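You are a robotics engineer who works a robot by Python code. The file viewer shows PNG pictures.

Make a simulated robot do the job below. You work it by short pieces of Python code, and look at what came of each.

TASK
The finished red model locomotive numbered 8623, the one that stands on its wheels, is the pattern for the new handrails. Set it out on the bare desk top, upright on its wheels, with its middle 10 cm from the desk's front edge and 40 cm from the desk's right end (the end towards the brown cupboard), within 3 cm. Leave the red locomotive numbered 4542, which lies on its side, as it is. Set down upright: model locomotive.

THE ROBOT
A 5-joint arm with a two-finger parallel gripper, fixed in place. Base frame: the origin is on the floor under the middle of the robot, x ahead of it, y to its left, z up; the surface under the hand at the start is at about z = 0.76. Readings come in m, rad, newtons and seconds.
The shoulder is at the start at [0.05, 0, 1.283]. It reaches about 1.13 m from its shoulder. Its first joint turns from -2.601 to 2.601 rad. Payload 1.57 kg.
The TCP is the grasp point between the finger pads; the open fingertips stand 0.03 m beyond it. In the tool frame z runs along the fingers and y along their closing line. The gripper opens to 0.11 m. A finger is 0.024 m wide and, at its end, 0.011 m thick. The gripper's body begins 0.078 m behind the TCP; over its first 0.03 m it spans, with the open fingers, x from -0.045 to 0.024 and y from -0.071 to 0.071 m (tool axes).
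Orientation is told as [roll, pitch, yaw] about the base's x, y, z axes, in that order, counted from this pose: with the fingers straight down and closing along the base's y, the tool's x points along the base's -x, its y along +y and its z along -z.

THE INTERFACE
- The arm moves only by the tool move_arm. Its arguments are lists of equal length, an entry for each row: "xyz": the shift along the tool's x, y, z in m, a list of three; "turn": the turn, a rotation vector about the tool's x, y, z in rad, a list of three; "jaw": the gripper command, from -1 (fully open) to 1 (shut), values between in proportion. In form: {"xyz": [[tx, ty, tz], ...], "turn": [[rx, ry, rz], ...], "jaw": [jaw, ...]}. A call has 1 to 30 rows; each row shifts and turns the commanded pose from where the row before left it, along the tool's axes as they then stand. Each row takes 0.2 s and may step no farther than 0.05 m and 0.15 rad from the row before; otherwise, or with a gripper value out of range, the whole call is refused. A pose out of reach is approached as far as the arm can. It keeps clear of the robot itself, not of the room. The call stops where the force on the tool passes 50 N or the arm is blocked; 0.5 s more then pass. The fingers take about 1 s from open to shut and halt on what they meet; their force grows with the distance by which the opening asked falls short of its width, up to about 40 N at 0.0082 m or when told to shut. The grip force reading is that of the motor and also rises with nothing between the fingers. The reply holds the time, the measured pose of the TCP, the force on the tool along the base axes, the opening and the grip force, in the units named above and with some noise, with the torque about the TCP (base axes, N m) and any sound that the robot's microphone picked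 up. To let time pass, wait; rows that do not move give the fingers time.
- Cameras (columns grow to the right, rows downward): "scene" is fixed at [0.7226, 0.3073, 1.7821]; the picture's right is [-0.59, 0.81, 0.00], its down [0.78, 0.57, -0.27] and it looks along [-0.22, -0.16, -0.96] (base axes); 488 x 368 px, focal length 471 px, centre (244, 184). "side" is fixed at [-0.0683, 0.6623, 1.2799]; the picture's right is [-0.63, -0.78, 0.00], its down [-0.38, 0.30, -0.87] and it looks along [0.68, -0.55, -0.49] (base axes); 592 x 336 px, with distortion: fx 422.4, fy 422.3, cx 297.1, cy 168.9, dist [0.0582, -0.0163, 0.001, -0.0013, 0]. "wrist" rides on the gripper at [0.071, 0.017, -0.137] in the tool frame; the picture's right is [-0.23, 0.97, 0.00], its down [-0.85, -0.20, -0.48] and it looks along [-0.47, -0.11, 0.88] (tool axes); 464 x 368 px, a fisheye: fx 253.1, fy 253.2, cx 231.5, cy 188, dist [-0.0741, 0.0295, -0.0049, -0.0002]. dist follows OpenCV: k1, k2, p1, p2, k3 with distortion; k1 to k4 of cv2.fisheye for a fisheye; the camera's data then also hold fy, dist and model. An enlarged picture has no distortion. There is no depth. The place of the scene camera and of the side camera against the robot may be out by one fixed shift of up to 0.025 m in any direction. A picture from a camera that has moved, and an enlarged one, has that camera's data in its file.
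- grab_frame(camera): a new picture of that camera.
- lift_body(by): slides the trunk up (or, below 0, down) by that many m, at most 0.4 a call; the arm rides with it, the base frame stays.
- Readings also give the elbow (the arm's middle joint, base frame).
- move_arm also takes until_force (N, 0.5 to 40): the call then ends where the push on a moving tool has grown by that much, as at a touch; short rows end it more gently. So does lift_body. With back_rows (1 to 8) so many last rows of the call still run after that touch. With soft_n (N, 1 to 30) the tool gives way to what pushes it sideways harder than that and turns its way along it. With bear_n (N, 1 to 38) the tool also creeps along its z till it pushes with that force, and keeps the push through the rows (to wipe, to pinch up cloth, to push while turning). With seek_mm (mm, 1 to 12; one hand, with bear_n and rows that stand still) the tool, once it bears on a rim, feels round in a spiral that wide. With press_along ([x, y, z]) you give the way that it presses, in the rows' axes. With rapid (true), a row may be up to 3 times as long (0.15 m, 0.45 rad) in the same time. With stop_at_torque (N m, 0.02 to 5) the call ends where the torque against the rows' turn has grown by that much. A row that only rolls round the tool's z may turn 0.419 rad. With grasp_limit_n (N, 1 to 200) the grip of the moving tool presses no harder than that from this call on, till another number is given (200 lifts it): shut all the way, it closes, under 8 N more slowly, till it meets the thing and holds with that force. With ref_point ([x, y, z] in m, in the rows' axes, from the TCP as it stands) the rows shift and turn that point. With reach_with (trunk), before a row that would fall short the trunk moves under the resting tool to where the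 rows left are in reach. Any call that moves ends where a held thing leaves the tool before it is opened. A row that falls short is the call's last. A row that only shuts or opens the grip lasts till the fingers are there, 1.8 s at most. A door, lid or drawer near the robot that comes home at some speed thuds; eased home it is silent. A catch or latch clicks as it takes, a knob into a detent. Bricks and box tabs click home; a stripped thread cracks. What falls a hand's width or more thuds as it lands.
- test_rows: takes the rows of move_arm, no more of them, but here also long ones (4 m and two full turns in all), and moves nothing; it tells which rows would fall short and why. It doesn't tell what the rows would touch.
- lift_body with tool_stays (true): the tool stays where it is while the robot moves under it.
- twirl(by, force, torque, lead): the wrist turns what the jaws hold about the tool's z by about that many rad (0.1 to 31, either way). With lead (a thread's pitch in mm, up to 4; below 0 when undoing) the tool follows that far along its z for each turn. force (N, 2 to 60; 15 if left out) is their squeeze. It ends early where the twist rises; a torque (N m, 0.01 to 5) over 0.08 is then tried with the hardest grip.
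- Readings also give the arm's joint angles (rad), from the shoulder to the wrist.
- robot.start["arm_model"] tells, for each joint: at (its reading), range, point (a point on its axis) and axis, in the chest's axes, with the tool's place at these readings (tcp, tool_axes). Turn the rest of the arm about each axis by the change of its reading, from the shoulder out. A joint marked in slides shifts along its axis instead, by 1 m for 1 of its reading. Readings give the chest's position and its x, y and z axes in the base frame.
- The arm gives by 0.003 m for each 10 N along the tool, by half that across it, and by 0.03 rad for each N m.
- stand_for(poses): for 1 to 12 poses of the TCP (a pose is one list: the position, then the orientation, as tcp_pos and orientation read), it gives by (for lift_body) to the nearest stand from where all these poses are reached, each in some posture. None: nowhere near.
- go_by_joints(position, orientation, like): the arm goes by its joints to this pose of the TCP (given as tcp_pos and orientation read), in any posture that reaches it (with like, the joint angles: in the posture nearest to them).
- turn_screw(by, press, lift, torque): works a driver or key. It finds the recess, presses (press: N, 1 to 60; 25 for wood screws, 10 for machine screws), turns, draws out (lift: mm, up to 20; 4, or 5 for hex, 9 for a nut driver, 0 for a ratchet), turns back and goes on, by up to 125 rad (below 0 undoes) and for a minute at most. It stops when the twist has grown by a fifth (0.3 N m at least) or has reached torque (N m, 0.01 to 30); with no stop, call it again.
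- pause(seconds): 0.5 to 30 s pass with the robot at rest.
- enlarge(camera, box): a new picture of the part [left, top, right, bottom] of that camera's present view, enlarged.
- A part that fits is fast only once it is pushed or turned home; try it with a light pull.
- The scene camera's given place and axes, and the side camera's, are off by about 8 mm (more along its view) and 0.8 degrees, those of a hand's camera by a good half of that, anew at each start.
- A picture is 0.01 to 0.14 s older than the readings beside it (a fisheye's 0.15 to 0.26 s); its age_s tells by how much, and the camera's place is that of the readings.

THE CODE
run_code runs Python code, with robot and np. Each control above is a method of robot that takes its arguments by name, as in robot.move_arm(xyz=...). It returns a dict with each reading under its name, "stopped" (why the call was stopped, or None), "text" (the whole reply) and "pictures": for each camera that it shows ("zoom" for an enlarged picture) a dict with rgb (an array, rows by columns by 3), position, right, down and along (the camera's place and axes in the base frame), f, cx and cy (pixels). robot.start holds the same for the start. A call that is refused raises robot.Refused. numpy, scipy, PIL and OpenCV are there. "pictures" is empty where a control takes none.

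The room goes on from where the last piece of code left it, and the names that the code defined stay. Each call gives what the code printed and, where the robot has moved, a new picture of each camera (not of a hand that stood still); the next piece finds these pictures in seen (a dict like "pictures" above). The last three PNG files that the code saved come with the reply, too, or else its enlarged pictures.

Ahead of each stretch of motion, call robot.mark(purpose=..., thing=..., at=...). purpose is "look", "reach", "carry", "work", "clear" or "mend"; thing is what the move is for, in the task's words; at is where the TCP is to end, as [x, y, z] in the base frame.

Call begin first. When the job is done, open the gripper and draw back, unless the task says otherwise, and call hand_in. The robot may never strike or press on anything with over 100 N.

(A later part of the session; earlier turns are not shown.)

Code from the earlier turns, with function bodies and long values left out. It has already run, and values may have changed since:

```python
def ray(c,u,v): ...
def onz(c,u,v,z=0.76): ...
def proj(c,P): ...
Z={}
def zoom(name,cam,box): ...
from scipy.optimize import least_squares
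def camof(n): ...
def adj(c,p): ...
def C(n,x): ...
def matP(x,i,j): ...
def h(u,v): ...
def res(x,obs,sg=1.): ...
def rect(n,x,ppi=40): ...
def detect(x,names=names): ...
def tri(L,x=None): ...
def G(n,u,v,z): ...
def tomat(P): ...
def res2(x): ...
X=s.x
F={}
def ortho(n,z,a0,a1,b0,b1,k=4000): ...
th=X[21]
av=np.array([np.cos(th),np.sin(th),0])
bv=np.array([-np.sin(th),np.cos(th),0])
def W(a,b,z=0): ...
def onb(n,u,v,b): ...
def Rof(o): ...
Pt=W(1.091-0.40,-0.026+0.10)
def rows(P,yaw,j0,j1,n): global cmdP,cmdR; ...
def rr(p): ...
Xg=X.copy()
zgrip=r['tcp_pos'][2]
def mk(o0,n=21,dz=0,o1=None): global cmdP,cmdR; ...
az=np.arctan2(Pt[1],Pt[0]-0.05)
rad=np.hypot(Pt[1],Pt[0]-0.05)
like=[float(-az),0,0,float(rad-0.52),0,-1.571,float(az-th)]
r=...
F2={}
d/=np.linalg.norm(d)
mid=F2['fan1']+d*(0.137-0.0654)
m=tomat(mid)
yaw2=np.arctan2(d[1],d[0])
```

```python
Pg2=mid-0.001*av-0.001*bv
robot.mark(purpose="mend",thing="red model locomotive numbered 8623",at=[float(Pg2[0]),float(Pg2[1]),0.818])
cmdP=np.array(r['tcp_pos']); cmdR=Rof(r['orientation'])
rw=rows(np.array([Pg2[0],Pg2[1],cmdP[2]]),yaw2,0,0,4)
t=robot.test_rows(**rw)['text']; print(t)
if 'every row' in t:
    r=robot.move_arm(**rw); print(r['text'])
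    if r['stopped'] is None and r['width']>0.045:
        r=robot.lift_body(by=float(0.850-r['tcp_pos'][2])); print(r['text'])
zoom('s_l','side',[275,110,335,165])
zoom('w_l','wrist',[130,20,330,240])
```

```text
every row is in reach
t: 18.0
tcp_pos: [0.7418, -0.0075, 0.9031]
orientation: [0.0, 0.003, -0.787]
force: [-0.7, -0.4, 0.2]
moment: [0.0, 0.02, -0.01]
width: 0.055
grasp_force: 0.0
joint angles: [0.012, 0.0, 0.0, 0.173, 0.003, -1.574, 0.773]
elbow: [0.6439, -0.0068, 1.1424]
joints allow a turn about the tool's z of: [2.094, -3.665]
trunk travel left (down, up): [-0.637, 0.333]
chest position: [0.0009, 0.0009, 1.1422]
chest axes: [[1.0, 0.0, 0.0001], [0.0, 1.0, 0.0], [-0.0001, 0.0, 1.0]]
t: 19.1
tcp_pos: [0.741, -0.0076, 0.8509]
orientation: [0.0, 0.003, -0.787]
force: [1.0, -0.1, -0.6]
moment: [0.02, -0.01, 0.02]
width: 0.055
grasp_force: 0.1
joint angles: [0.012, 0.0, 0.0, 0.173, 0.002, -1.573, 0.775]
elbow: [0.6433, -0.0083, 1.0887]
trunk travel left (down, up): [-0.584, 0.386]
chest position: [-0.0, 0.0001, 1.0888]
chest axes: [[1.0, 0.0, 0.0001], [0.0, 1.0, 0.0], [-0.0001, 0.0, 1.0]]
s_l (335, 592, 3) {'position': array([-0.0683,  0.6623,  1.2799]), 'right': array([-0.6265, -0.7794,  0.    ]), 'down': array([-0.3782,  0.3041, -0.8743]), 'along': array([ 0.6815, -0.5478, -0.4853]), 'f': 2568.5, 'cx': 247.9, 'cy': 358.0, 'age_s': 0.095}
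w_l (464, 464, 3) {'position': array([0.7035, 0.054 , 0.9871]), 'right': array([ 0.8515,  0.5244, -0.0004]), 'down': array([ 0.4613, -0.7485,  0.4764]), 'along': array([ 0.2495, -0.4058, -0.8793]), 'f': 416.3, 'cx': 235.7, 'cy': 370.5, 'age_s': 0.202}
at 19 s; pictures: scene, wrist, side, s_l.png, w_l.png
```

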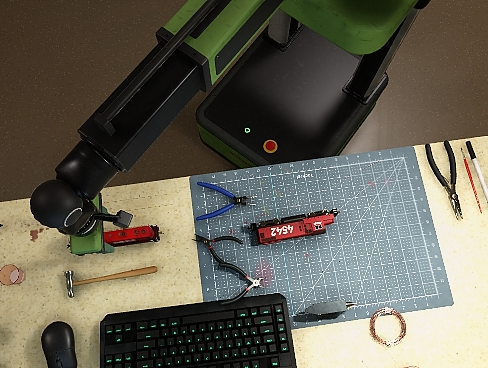

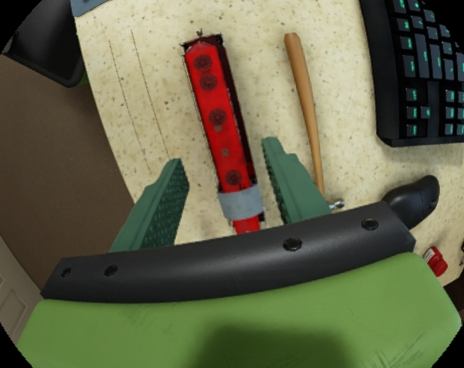

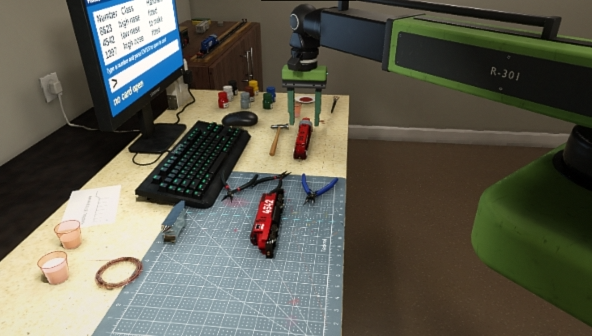

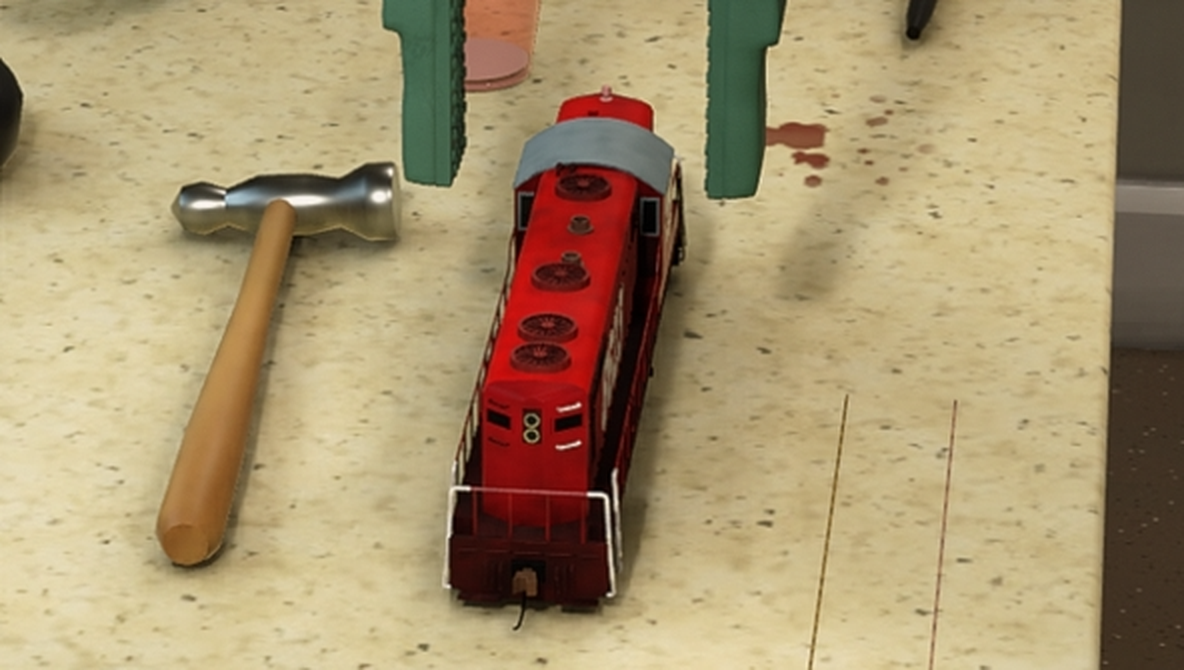

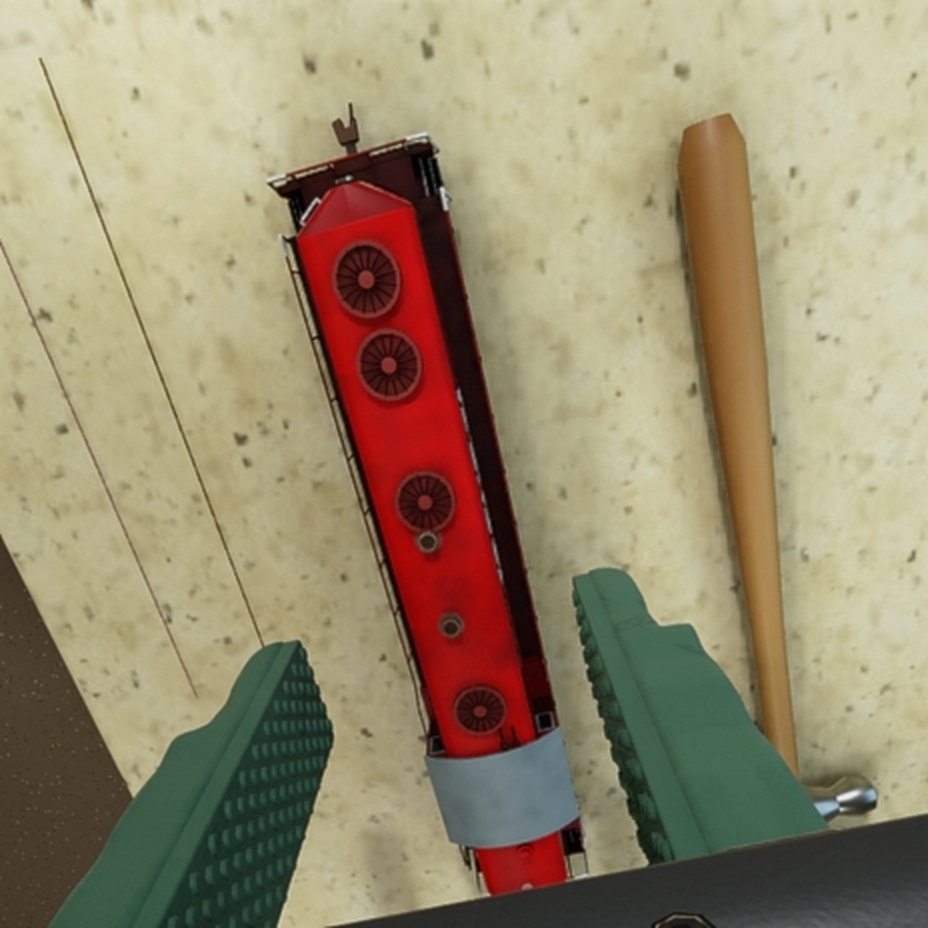

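```python
w1b,_=tri([('c_tgt',463,191),('s_tgt',827,220)])
pts=[(F2['fan1'],366,279),(F2['fan2'],389,365),(F2['fan3'],424,502),(F2['fan4'],480,711),(F['wire2'],41,58),(w1b,197,696)]
def rr(p): return np.concatenate([proj(adj(Z['w_l'],p),P)[0]-h(u,v) for P,u,v in pts]+[(p[3:]-Xg[15:18])/0.004])
s=least_squares(rr,np.zeros(6),x_scale=0.01); print(s.x,s.fun)
Xl=X.copy(); Xl[12:18]=s.x
a_,e=tri([('w_l',299,641),('s_l',708,196)],Xl); print(tomat(a_),e)
b_,e=tri([('w_l',573,579),('s_l',451,186)],Xl); print(tomat(b_),e)
fm=tomat((a_+b_)/2); print(fm+[0.0113,0,0], tomat(np.array(r['tcp_pos'])-[0,0,0.03]), m)
```

```text
[ 0.0083 -0.0032  0.0008  0.0067  0.0061 -0.007 ] [-0.2789  0.2784  0.1328  0.7573  0.8159 -0.2902  0.2943 -0.0882 -0.7684  0.0189 -0.2262 -1.1087  0.5004  0.9097  0.1594]
[0.6518 0.0642 0.0604] [0.0007 0.0007]
[0.6528 0.1225 0.0593] [0.0002 0.0002]
[0.6636 0.0933 0.0599] [0.6604 0.0942 0.0601] [0.662  0.0959 0.0488]
at 19 s; pictures: none, as the robot has not moved
```

```python
r=robot.lift_body(by=-0.0338,until_force=6); print(r['text'])
if r['stopped'] is None:
    r=robot.move_arm(xyz=[[0,0.0024,0],[0,0,0],[0,0,0]],turn=[[0,0,0]]*3,jaw=[0.3,1,1],grasp_limit_n=30); print(r['text'])
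zoom('s_n','side',[275,110,335,165])
zoom('w_n','wrist',[130,20,330,240])
```

```text
t: 21.7
tcp_pos: [0.7416, -0.0072, 0.8178]
orientation: [0.0, 0.003, -0.787]
force: [-0.4, 0.2, -0.1]
moment: [0.01, 0.01, 0.03]
width: 0.055
grasp_force: 0.0
joint angles: [0.01, 0.0, 0.0, 0.173, 0.003, -1.573, 0.775]
elbow: [0.6424, -0.0104, 1.0547]
trunk travel left (down, up): [-0.55, 0.42]
chest position: [-0.0004, -0.0003, 1.057]
chest axes: [[1.0, 0.0, 0.0001], [0.0, 1.0, 0.0], [-0.0001, 0.0, 1.0]]
t: 23.4
tcp_pos: [0.7442, -0.0043, 0.816]
orientation: [0.0, 0.001, -0.787]
force: [0.8, 0.6, -0.7]
mean force: [0.19, -0.85, -0.12]
moment: [0.03, -0.01, 0.05]
width: 0.0264
grasp_force: 27.1
joint angles: [0.007, 0.0, 0.0, 0.175, 0.002, -1.573, 0.777]
elbow: [0.6423, -0.0053, 1.0566]
joints allow a turn about the tool's z of: [2.094, -3.665]
trunk travel left (down, up): [-0.55, 0.42]
chest position: [-0.0003, -0.0003, 1.0568]
chest axes: [[1.0, 0.0, 0.0], [0.0, 1.0, 0.0], [0.0, 0.0, 1.0]]
s_n (335, 592, 3) {'position': array([-0.0683,  0.6623,  1.2799]), 'right': array([-0.6265, -0.7794,  0.    ]), 'down': array([-0.3782,  0.3041, -0.8743]), 'along': array([ 0.6815, -0.5478, -0.4853]), 'f': 2568.5, 'cx': 247.9, 'cy': 358.0, 'age_s': 0.053}
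w_n (464, 464, 3) {'position': array([0.7059, 0.0566, 0.9553]), 'right': array([ 0.8486,  0.529 , -0.0009]), 'down': array([ 0.4654, -0.7458,  0.4766]), 'along': array([ 0.2514, -0.4049, -0.8792]), 'f': 416.3, 'cx': 235.7, 'cy': 370.5, 'age_s': 0.226}
at 23 s; pictures: scene, wrist, side, s_n.png, w_n.png
```

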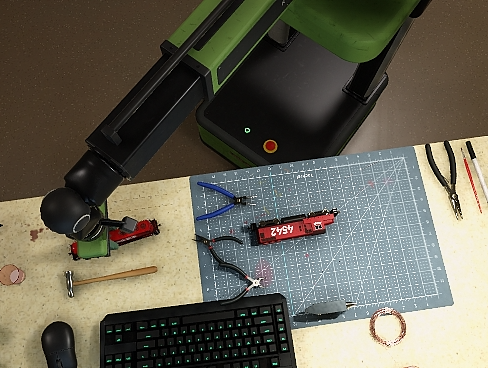

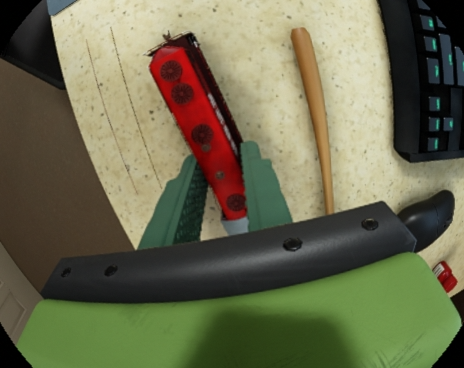

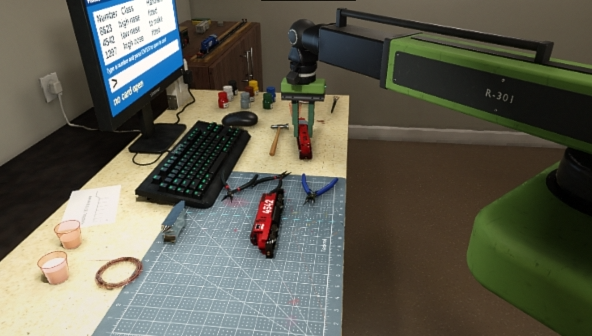

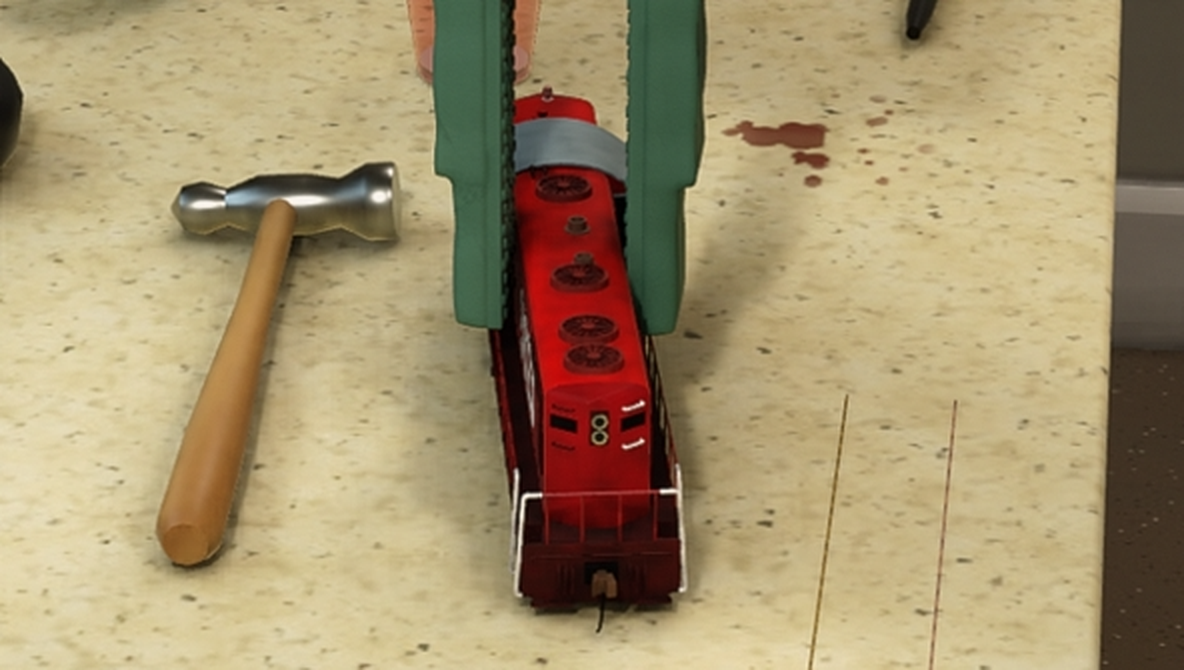

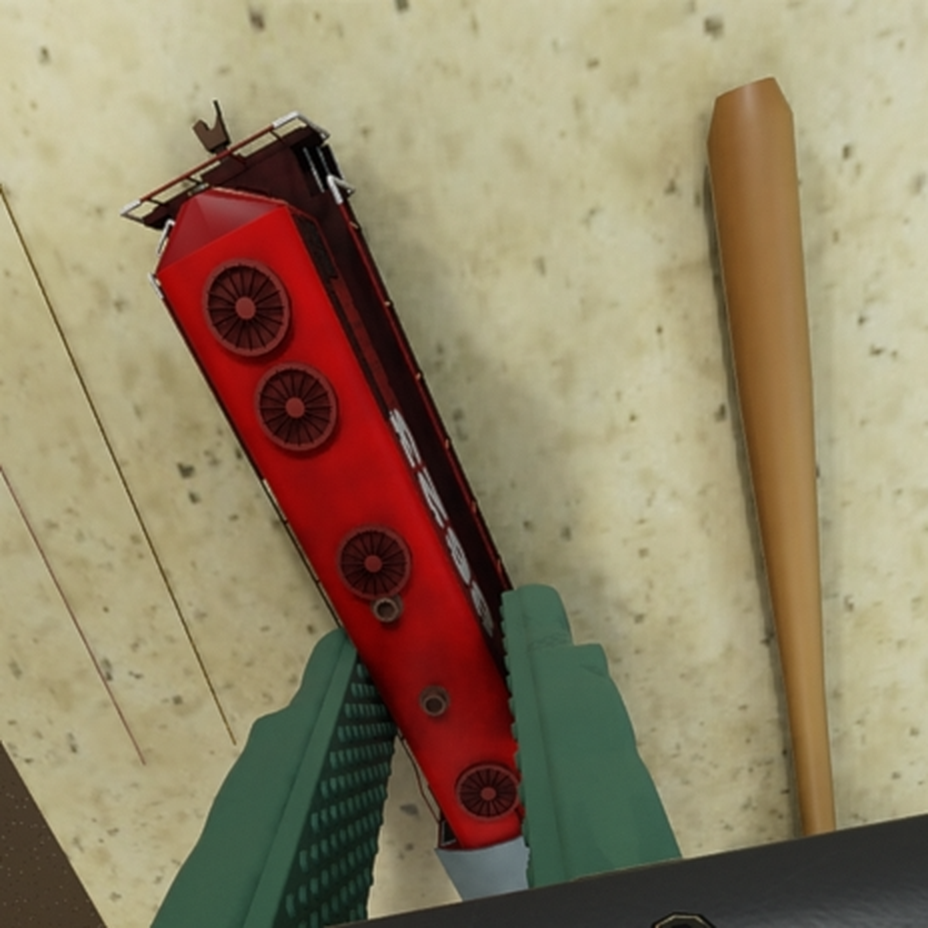

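```python
zoom('w_o','wrist',[180,130,270,230])
zoom('c_o','scene',[55,195,175,285])
for nm,(u,v) in dict(fan1=(593,353),fan2=(588,324),fan3=(579,272),fan4=(565,184)).items():
    print(nm,tomat(G('s_n',u,v,0.8095)))
```

```text
w_o (464, 464, 3) {'position': array([0.7059, 0.0566, 0.9553]), 'right': array([ 0.8486,  0.529 , -0.0009]), 'down': array([ 0.4654, -0.7458,  0.4766]), 'along': array([ 0.2514, -0.4049, -0.8792]), 'f': 1134.9, 'cx': 262.8, 'cy': 270.2, 'age_s': 0.226}
c_o (368, 488, 3) {'position': array([0.7226, 0.3073, 1.7821]), 'right': array([-0.5904,  0.8071,  0.    ]), 'down': array([ 0.7776,  0.5688, -0.2679]), 'along': array([-0.2162, -0.1581, -0.9635]), 'f': 1915.6, 'cx': 768.6, 'cy': -43.7, 'age_s': 0.095}
fan1 [0.5916 0.0842 0.0487]
fan2 [0.6062 0.0868 0.0487]
fan3 [0.6332 0.0916 0.0487]
fan4 [0.6817 0.0998 0.0487]
at 23 s; pictures: w_o.png, c_o.png
```

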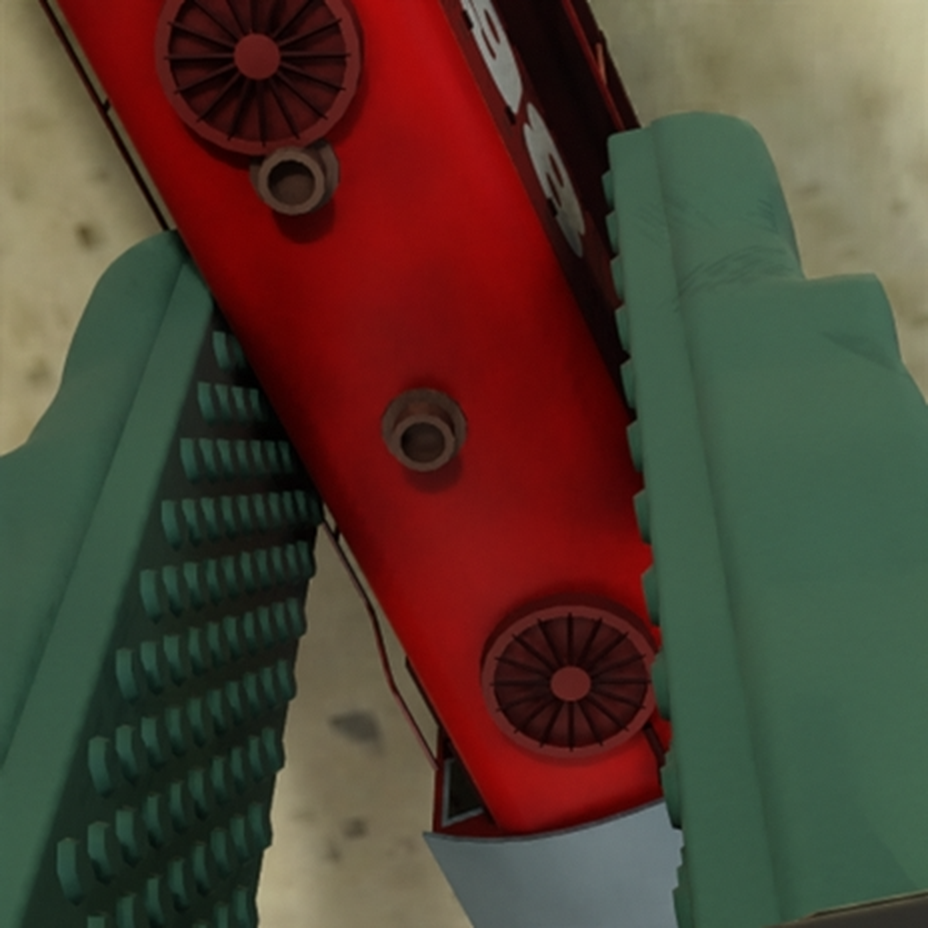

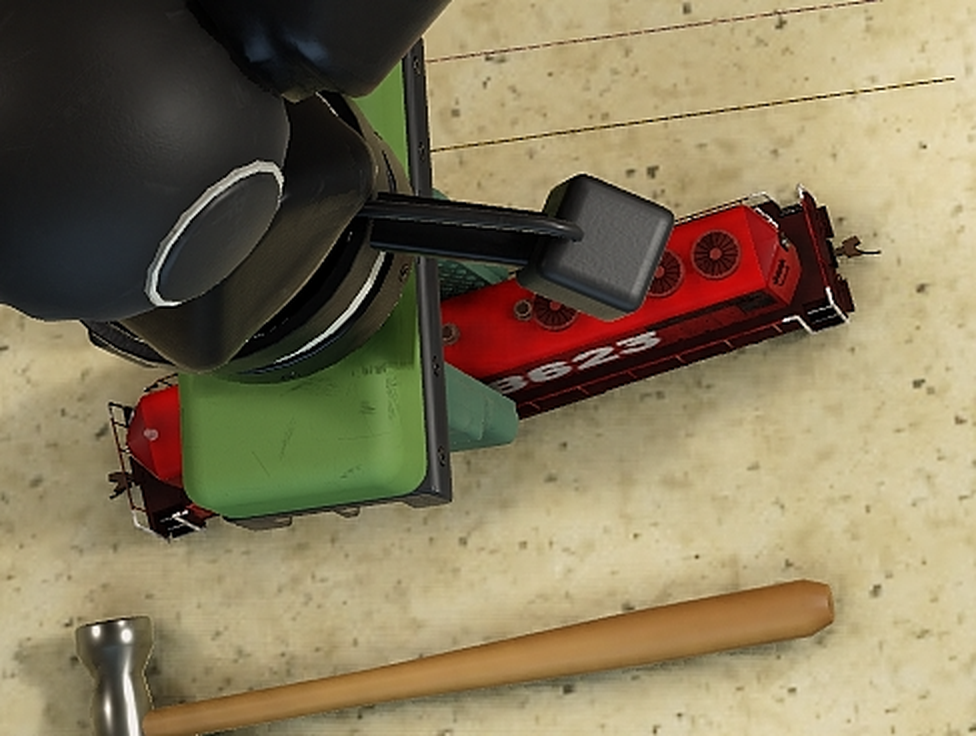

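```python
robot.mark(purpose="mend",thing="red model locomotive numbered 8623",at=[0.742,-0.005,0.821])
r=robot.move_arm(xyz=[[0,0,0],[0.001,0,0],[0.001,0,0]],turn=[[0,0,0],[0,0,-0.085],[0,0,-0.085]],jaw=[0.25]*3); print(r['text'])
if r['stopped'] is None:
    r=robot.lift_body(by=0.004); print(r['text'])
    r=robot.move_arm(xyz=[[0,0,0]]*2,turn=[[0,0,0]]*2,jaw=[1,1],grasp_limit_n=30); print(r['text'])
zoom('s_n','side',[275,110,335,165])
zoom('w_n','wrist',[130,20,330,240])
```

```text
t: 24.9
tcp_pos: [0.7433, -0.0029, 0.8189]
orientation: [0.0, 0.003, -0.617]
force: [1.6, -0.5, 0.1]
moment: [-0.02, 0.0, 0.01]
width: 0.0415
grasp_force: 0.0
joint angles: [0.007, 0.0, 0.0, 0.173, 0.002, -1.571, 0.611]
elbow: [0.6437, -0.0035, 1.0564]
joints allow a turn about the tool's z of: [2.269, -3.491]
trunk travel left (down, up): [-0.55, 0.42]
chest position: [-0.0003, -0.0003, 1.0568]
chest axes: [[1.0, 0.0, 0.0], [0.0, 1.0, 0.0], [0.0, 0.0, 1.0]]
t: 25.7
tcp_pos: [0.7435, -0.0048, 0.821]
orientation: [0.0, 0.003, -0.617]
force: [0.0, -1.2, 0.8]
moment: [-0.02, 0.0, -0.02]
width: 0.0416
grasp_force: 0.0
joint angles: [0.007, 0.0, 0.0, 0.173, 0.002, -1.573, 0.613]
elbow: [0.6393, -0.0044, 1.0572]
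trunk travel left (down, up): [-0.554, 0.416]
chest position: [0.0, -0.0001, 1.0599]
chest axes: [[1.0, 0.0, 0.0], [0.0, 1.0, 0.0], [0.0, 0.0, 1.0]]
t: 26.9
tcp_pos: [0.7431, -0.0047, 0.821]
orientation: [0.002, 0.003, -0.617]
force: [0.3, 0.2, -0.2]
mean force: [-0.1, -0.35, 0.15]
moment: [0.0, -0.03, 0.02]
width: 0.0221
grasp_force: 27.7
joint angles: [0.007, 0.0, 0.0, 0.173, 0.002, -1.571, 0.613]
elbow: [0.6424, -0.003, 1.058]
joints allow a turn about the tool's z of: [2.269, -3.491]
trunk travel left (down, up): [-0.554, 0.416]
chest position: [0.0, -0.0001, 1.0599]
chest axes: [[1.0, 0.0, 0.0001], [0.0, 1.0, 0.0], [-0.0001, 0.0, 1.0]]
s_n (335, 592, 3) {'position': array([-0.0683,  0.6623,  1.2799]), 'right': array([-0.6265, -0.7794,  0.    ]), 'down': array([-0.3782,  0.3041, -0.8743]), 'along': array([ 0.6815, -0.5478, -0.4853]), 'f': 2568.5, 'cx': 247.9, 'cy': 358.0, 'age_s': 0.059}
w_n (464, 464, 3) {'position': array([0.6938, 0.0507, 0.9596]), 'right': array([0.7495, 0.662 , 0.0003]), 'down': array([ 0.5819, -0.6589,  0.4767]), 'along': array([ 0.3158, -0.3571, -0.879 ]), 'f': 416.3, 'cx': 235.7, 'cy': 370.5, 'age_s': 0.198}
at 27 s; pictures: scene, wrist, side, s_n.png, w_n.png
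```

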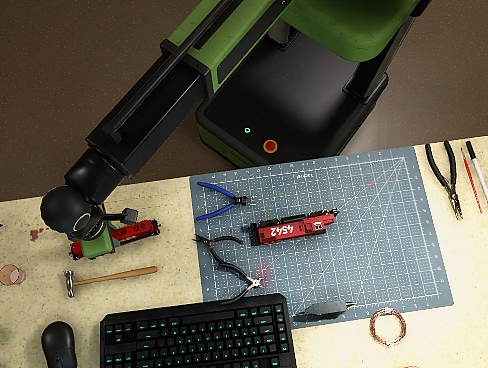

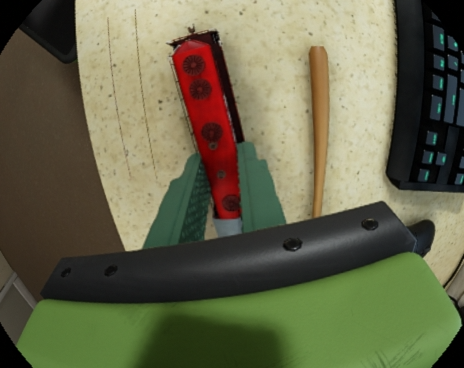

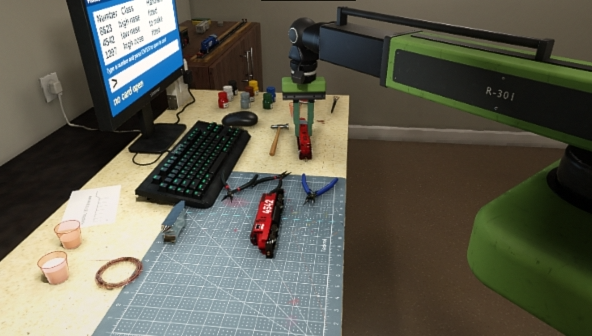

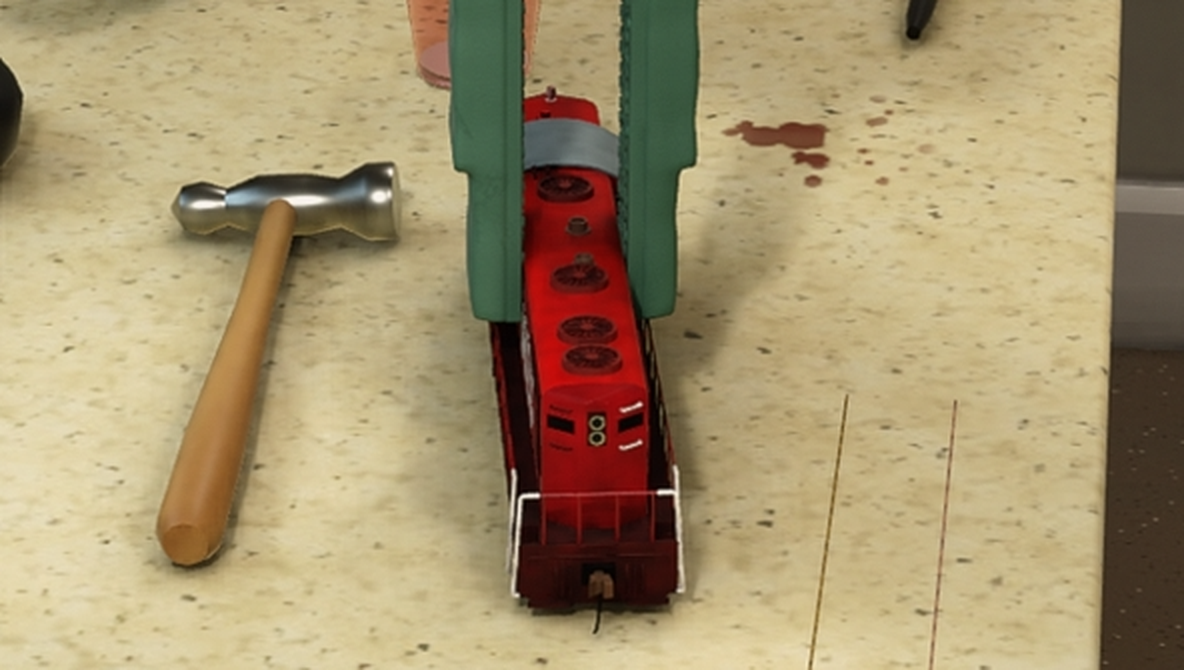

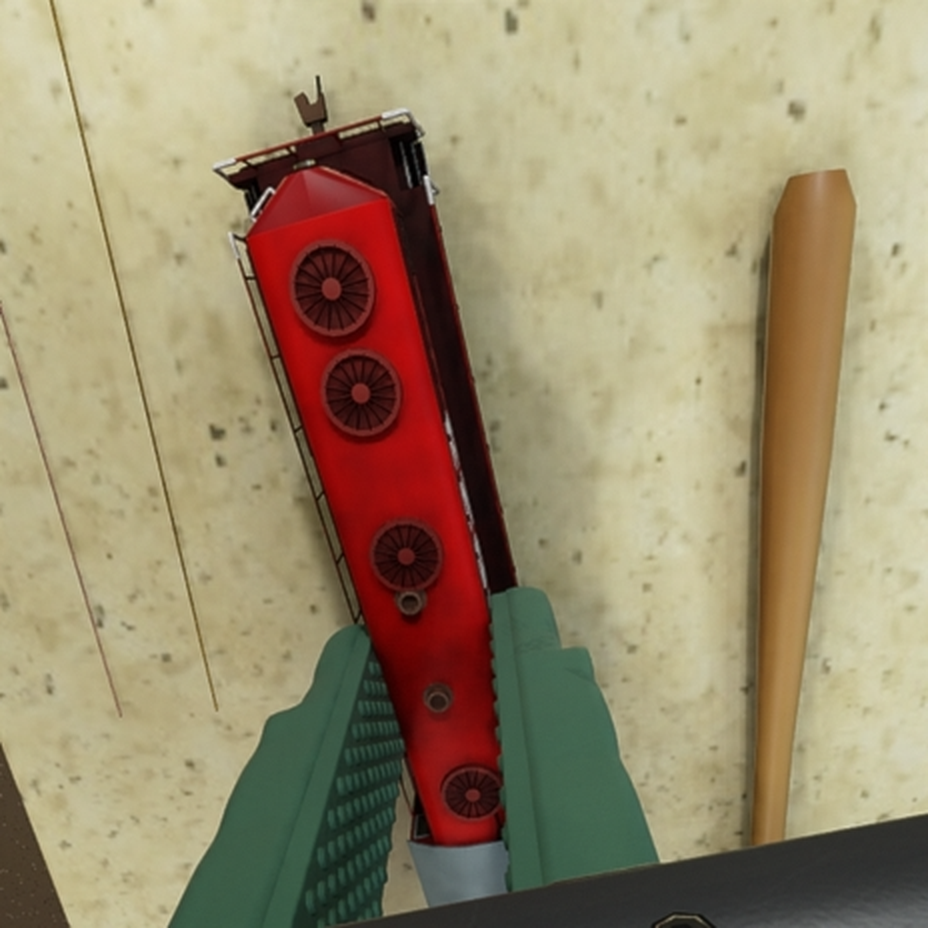

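```python
Pend=np.array([0.7433,-0.0045,0.821])+0.030*av-0.0221*bv
robot.mark(purpose="carry",thing="red model locomotive numbered 8623",at=[float(x) for x in Pend])
r=robot.lift_body(by=0.009); print(r['text'])
if r['stopped'] is None:
    cmdP=np.array([0.7433,-0.0045,0.821]); cmdR=Rof([0,0.003,-0.617])
    r=robot.move_arm(**rows(Pend,th+0.003,1,1,7)); print(r['text'])
    if r['stopped'] is None and np.linalg.norm(np.array(r['tcp_pos'][:2])-Pend[:2])<0.005:
        r=robot.lift_body(by=-0.011,until_force=3); print(r['text'])
zoom('s_p','side',[275,105,335,160])
zoom('w_p','wrist',[130,20,330,240])
```

```text
t: 27.9
tcp_pos: [0.7426, -0.0052, 0.8316]
orientation: [0.0, 0.003, -0.617]
force: [-0.4, -0.2, -3.0]
moment: [0.01, 0.05, -0.01]
width: 0.0221
grasp_force: 27.8
joint angles: [0.007, 0.0, 0.0, 0.173, 0.002, -1.573, 0.613]
elbow: [0.6457, -0.0029, 1.0696]
trunk travel left (down, up): [-0.563, 0.407]
chest position: [0.0003, -0.0005, 1.0697]
chest axes: [[1.0, 0.0, -0.0002], [0.0, 1.0, 0.0], [0.0002, 0.0, 1.0]]
t: 29.9
tcp_pos: [0.7482, -0.0412, 0.8313]
orientation: [0.0, -0.004, -0.78]
force: [-0.2, -0.8, -3.2]
moment: [0.03, -0.02, 0.02]
width: 0.0221
grasp_force: 27.5
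joint angles: [0.058, 0.0, 0.0, 0.178, -0.002, -1.569, 0.723]
elbow: [0.6445, -0.0355, 1.0722]
joints allow a turn about the tool's z of: [2.269, -3.665]
trunk travel left (down, up): [-0.563, 0.407]
chest position: [-0.0002, 0.0009, 1.0697]
chest axes: [[1.0, 0.0, -0.0001], [0.0, 1.0, 0.0], [0.0001, 0.0, 1.0]]
t: 31.4
tcp_pos: [0.7476, -0.0411, 0.8213]
orientation: [-0.002, -0.002, -0.78]
force: [0.2, 0.3, -2.8]
moment: [-0.01, -0.01, -0.01]
width: 0.0221
grasp_force: 27.3
joint angles: [0.058, 0.0, 0.0, 0.178, -0.002, -1.569, 0.723]
elbow: [0.6466, -0.0334, 1.0596]
trunk travel left (down, up): [-0.555, 0.415]
chest position: [-0.0002, 0.0003, 1.0596]
chest axes: [[1.0, 0.0, -0.0002], [0.0, 1.0, 0.0], [0.0002, 0.0, 1.0]]
stopped: the force on the tool changed by as much as was asked; the commanded pose is now the measured one
s_p (335, 592, 3) {'position': array([-0.0683,  0.6623,  1.2799]), 'right': array([-0.6265, -0.7794,  0.    ]), 'down': array([-0.3782,  0.3041, -0.8743]), 'along': array([ 0.6815, -0.5478, -0.4853]), 'f': 2568.5, 'cx': 247.9, 'cy': 388.4, 'age_s': 0.074}
w_p (464, 464, 3) {'position': array([0.7087, 0.0214, 0.9606]), 'right': array([ 0.8463,  0.5328, -0.0007]), 'down': array([ 0.4677, -0.7422,  0.48  ]), 'along': array([ 0.2552, -0.4065, -0.8773]), 'f': 416.3, 'cx': 235.7, 'cy': 370.5, 'age_s': 0.213}
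at 31 s; pictures: scene, wrist, side, s_p.png, w_p.png
```

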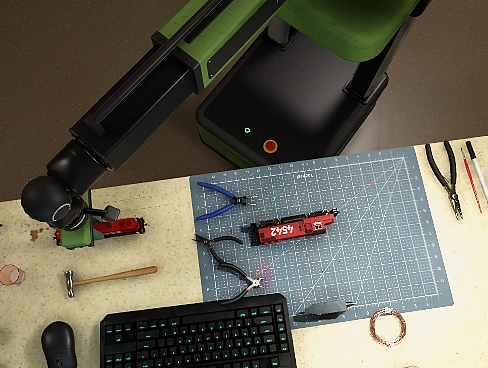

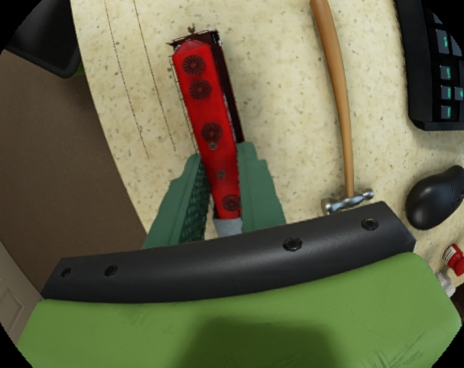

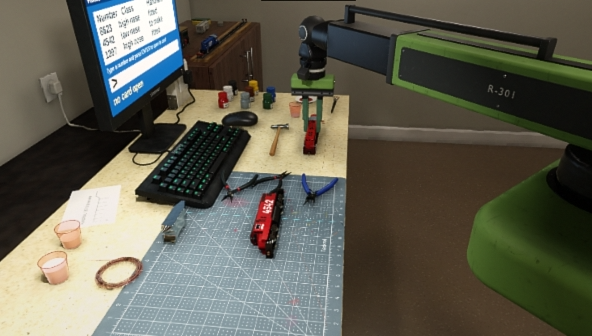

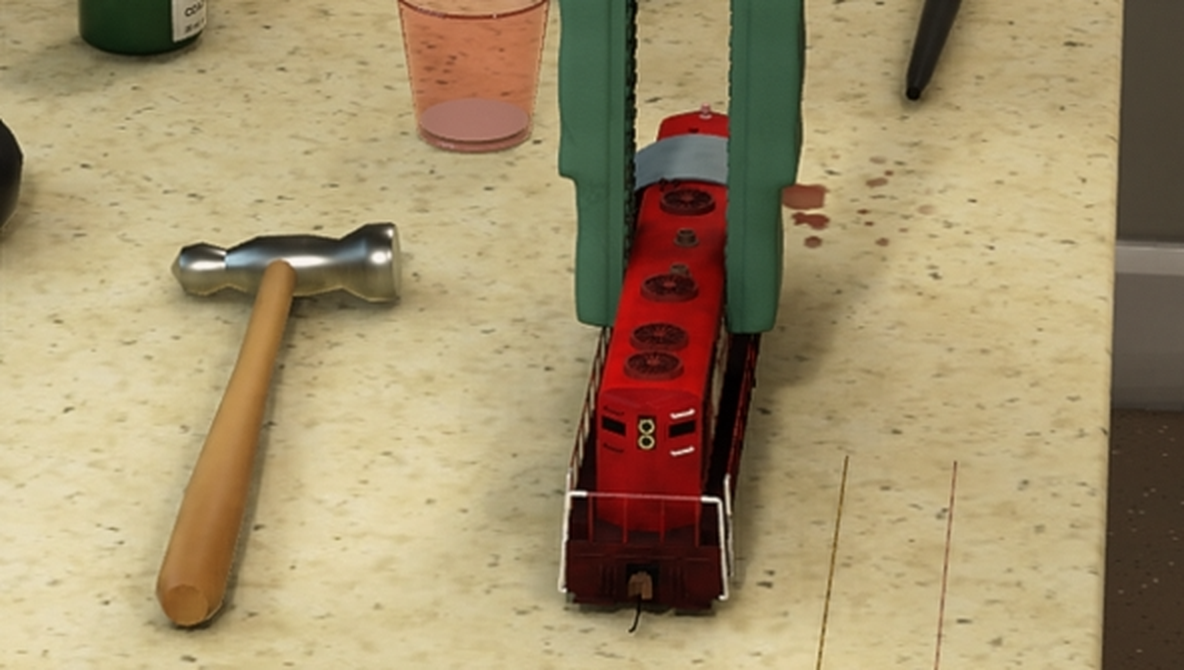

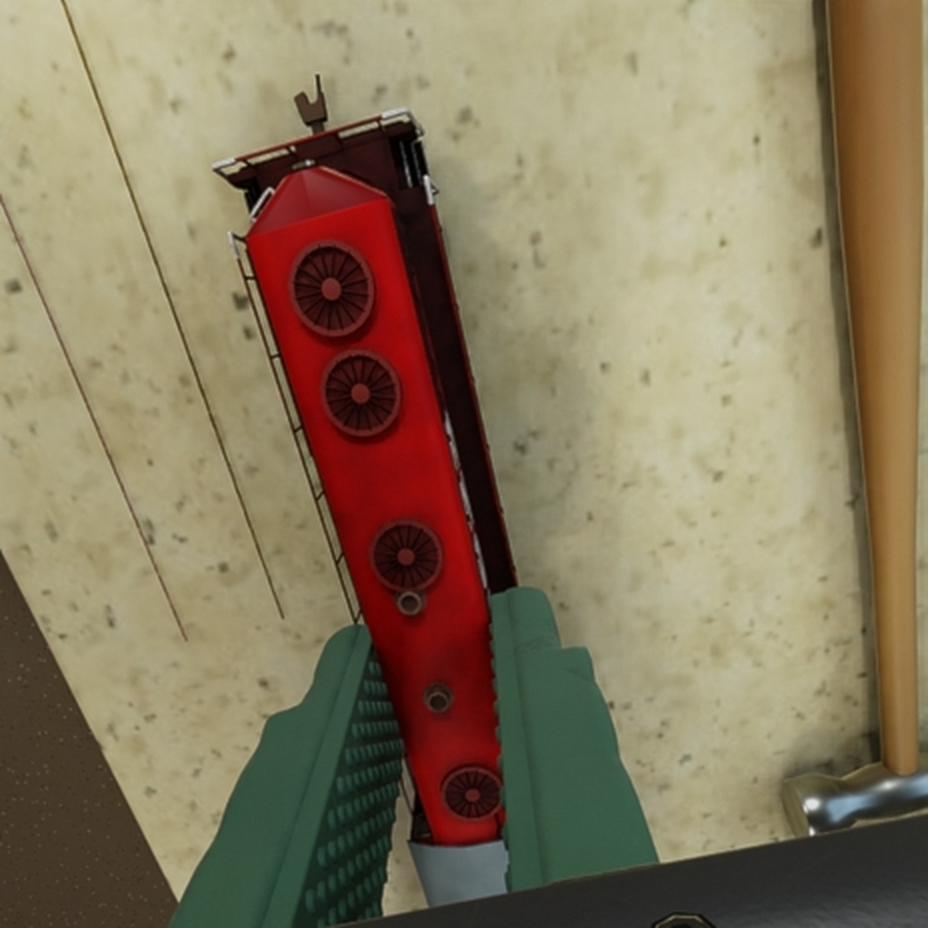

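```python
robot.mark(purpose="clear",thing="red model locomotive numbered 8623",at=[0.748,-0.041,0.941])
r=robot.move_arm(xyz=[[0,0,0]]*3,turn=[[0,0,0]]*3,jaw=[0.5,0.2,-0.3]); print(r['text'])
if r['width']>0.05:
    r=robot.lift_body(by=0.12); print(r['text'])
zoom('s_q','side',[275,105,335,160])
zoom('c_q','scene',[40,185,160,275])
zoom('w_q','wrist',[60,5,400,260])
```

```text
t: 33.0
tcp_pos: [0.7475, -0.041, 0.8208]
orientation: [0.0, -0.004, -0.78]
force: [-0.9, 0.3, 0.0]
mean force: [0.04, 0.05, -0.91]
moment: [0.02, -0.02, 0.01]
width: 0.0712
grasp_force: 0.2
joint angles: [0.058, 0.0, 0.0, 0.178, -0.003, -1.569, 0.723]
elbow: [0.6491, -0.0311, 1.0593]
joints allow a turn about the tool's z of: [2.269, -3.665]
trunk travel left (down, up): [-0.555, 0.415]
chest position: [0.0002, -0.0008, 1.0598]
chest axes: [[1.0, 0.0, 0.0001], [0.0, 1.0, 0.0], [-0.0001, 0.0, 1.0]]
t: 34.8
tcp_pos: [0.7477, -0.0418, 0.9429]
orientation: [0.0, -0.004, -0.78]
force: [0.5, -0.2, 0.0]
moment: [-0.01, 0.02, 0.0]
width: 0.0712
grasp_force: 0.1
joint angles: [0.058, 0.0, 0.0, 0.178, -0.002, -1.569, 0.723]
elbow: [0.6465, -0.0352, 1.1818]
trunk travel left (down, up): [-0.675, 0.295]
chest position: [-0.0008, -0.0007, 1.1801]
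chest axes: [[1.0, 0.0, 0.0001], [0.0, 1.0, 0.0], [-0.0001, 0.0, 1.0]]
s_q (335, 592, 3) {'position': array([-0.0683,  0.6623,  1.2799]), 'right': array([-0.6265, -0.7794,  0.    ]), 'down': array([-0.3782,  0.3041, -0.8743]), 'along': array([ 0.6815, -0.5478, -0.4853]), 'f': 2568.5, 'cx': 247.9, 'cy': 388.4, 'age_s': 0.072}
c_q (368, 488, 3) {'position': array([0.7226, 0.3073, 1.7821]), 'right': array([-0.5904,  0.8071,  0.    ]), 'down': array([ 0.7776,  0.5688, -0.2679]), 'along': array([-0.2162, -0.1581, -0.9635]), 'f': 1915.6, 'cx': 829.6, 'cy': -3.1, 'age_s': 0.048}
w_q (464, 464, 3) {'position': array([0.7083, 0.0204, 1.0789]), 'right': array([0.8473, 0.5311, 0.0004]), 'down': array([ 0.4653, -0.7426,  0.4817]), 'along': array([ 0.2561, -0.408 , -0.8764]), 'f': 199.5, 'cx': 235.4, 'cy': 320.7, 'age_s': 0.212}
at 35 s; pictures: scene, wrist, side, s_q.png, c_q.png, w_q.png
```

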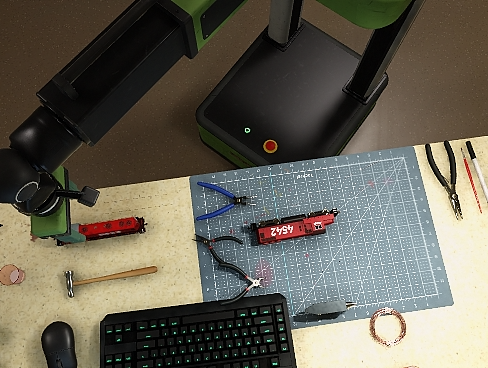

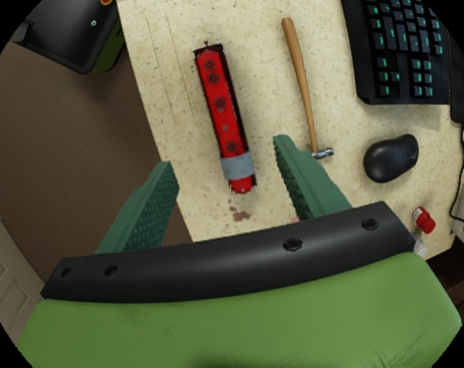

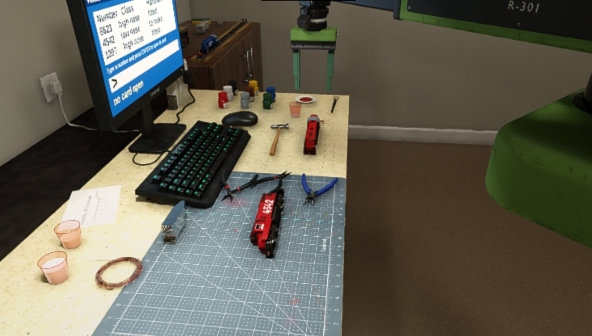

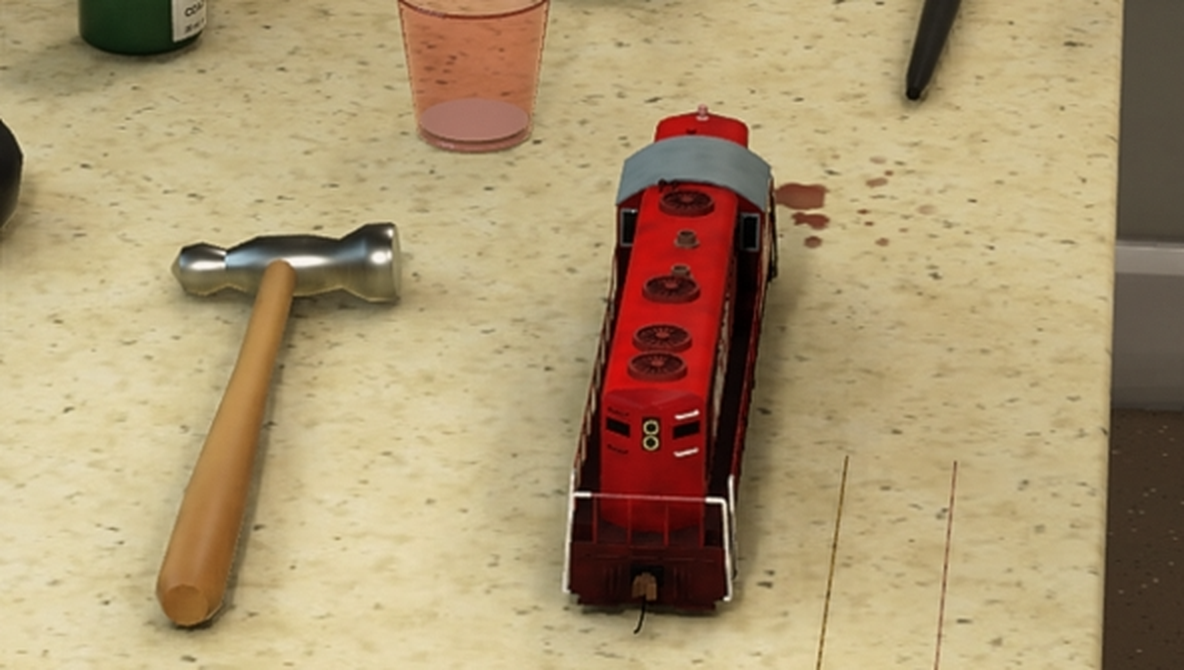

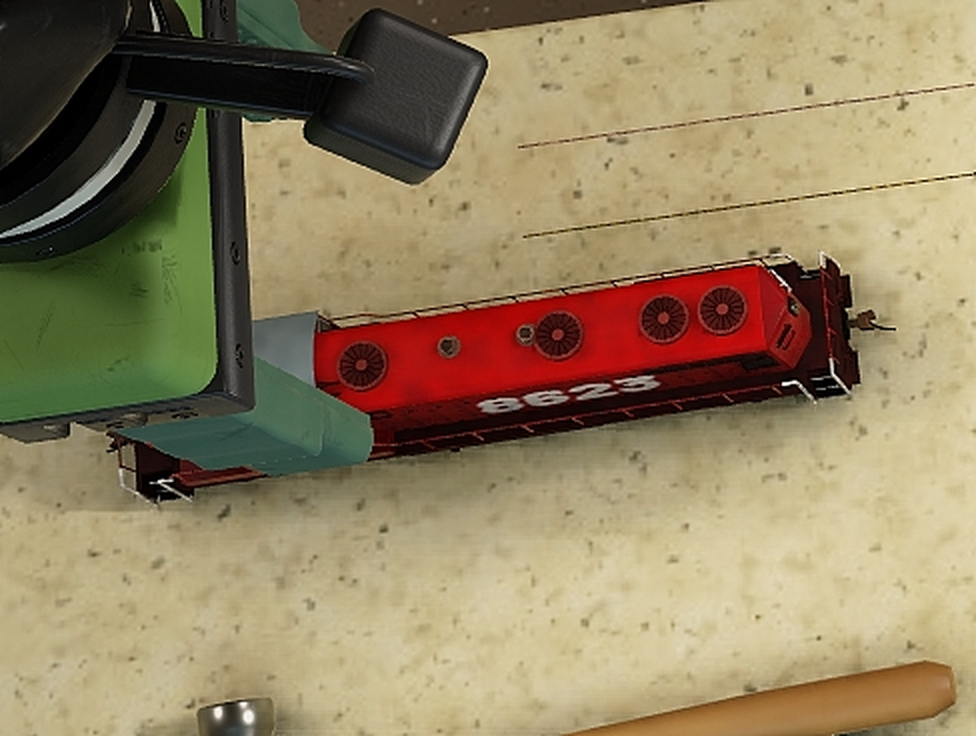

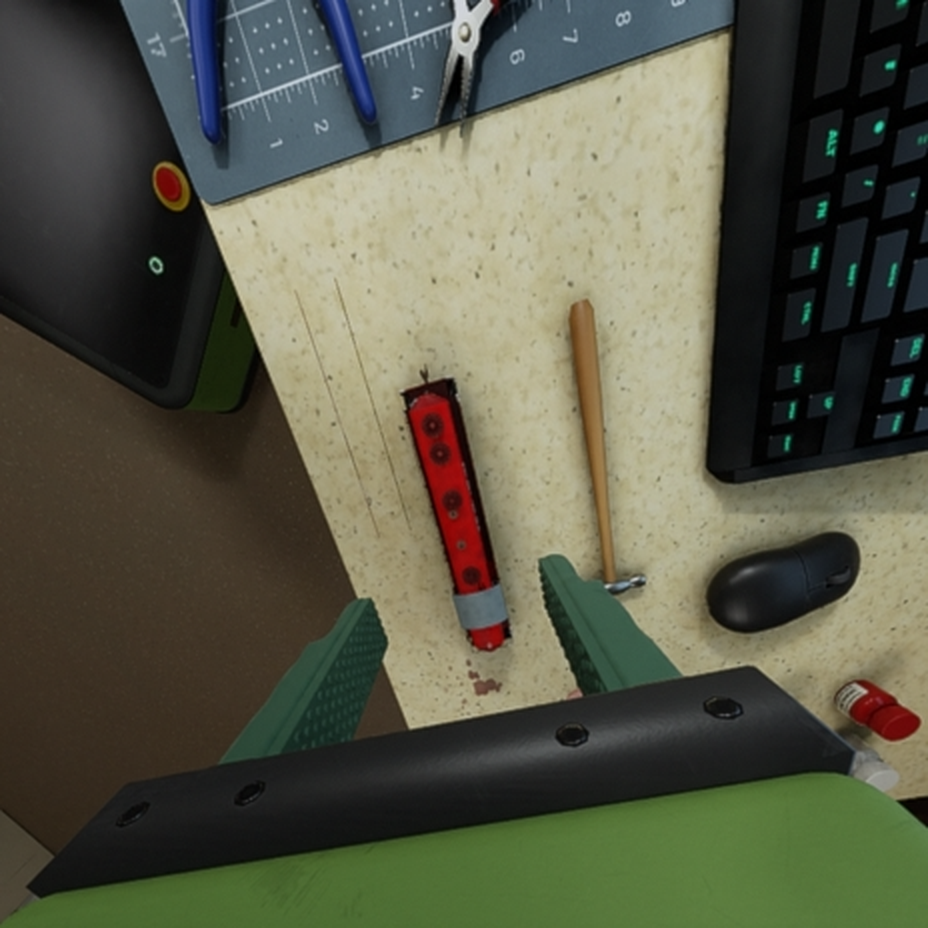

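```python
f1,e1=tri([('c_q',722,309),('s_q',657,362)]); f4,e4=tri([('c_q',362,364),('s_q',686,199)])
d=f4-f1; d[2]=0; d/=np.linalg.norm(d); m=tomat(f1+d*(0.137-0.0654))
print(tomat(f1),tomat(f4),e1,e4,'from end',1.091-m[0],'from front',m[1]+0.026)
```

```text
[0.6196 0.0734 0.0486] [0.7116 0.0748 0.0487] [0.0003 0.0003] [0.0002 0.0002] from end 0.39979722823266006 from front 0.10049878388289632
at 35 s; pictures: none, as the robot has not moved
```

Request:
hand_in()

```text
Handed in.
```

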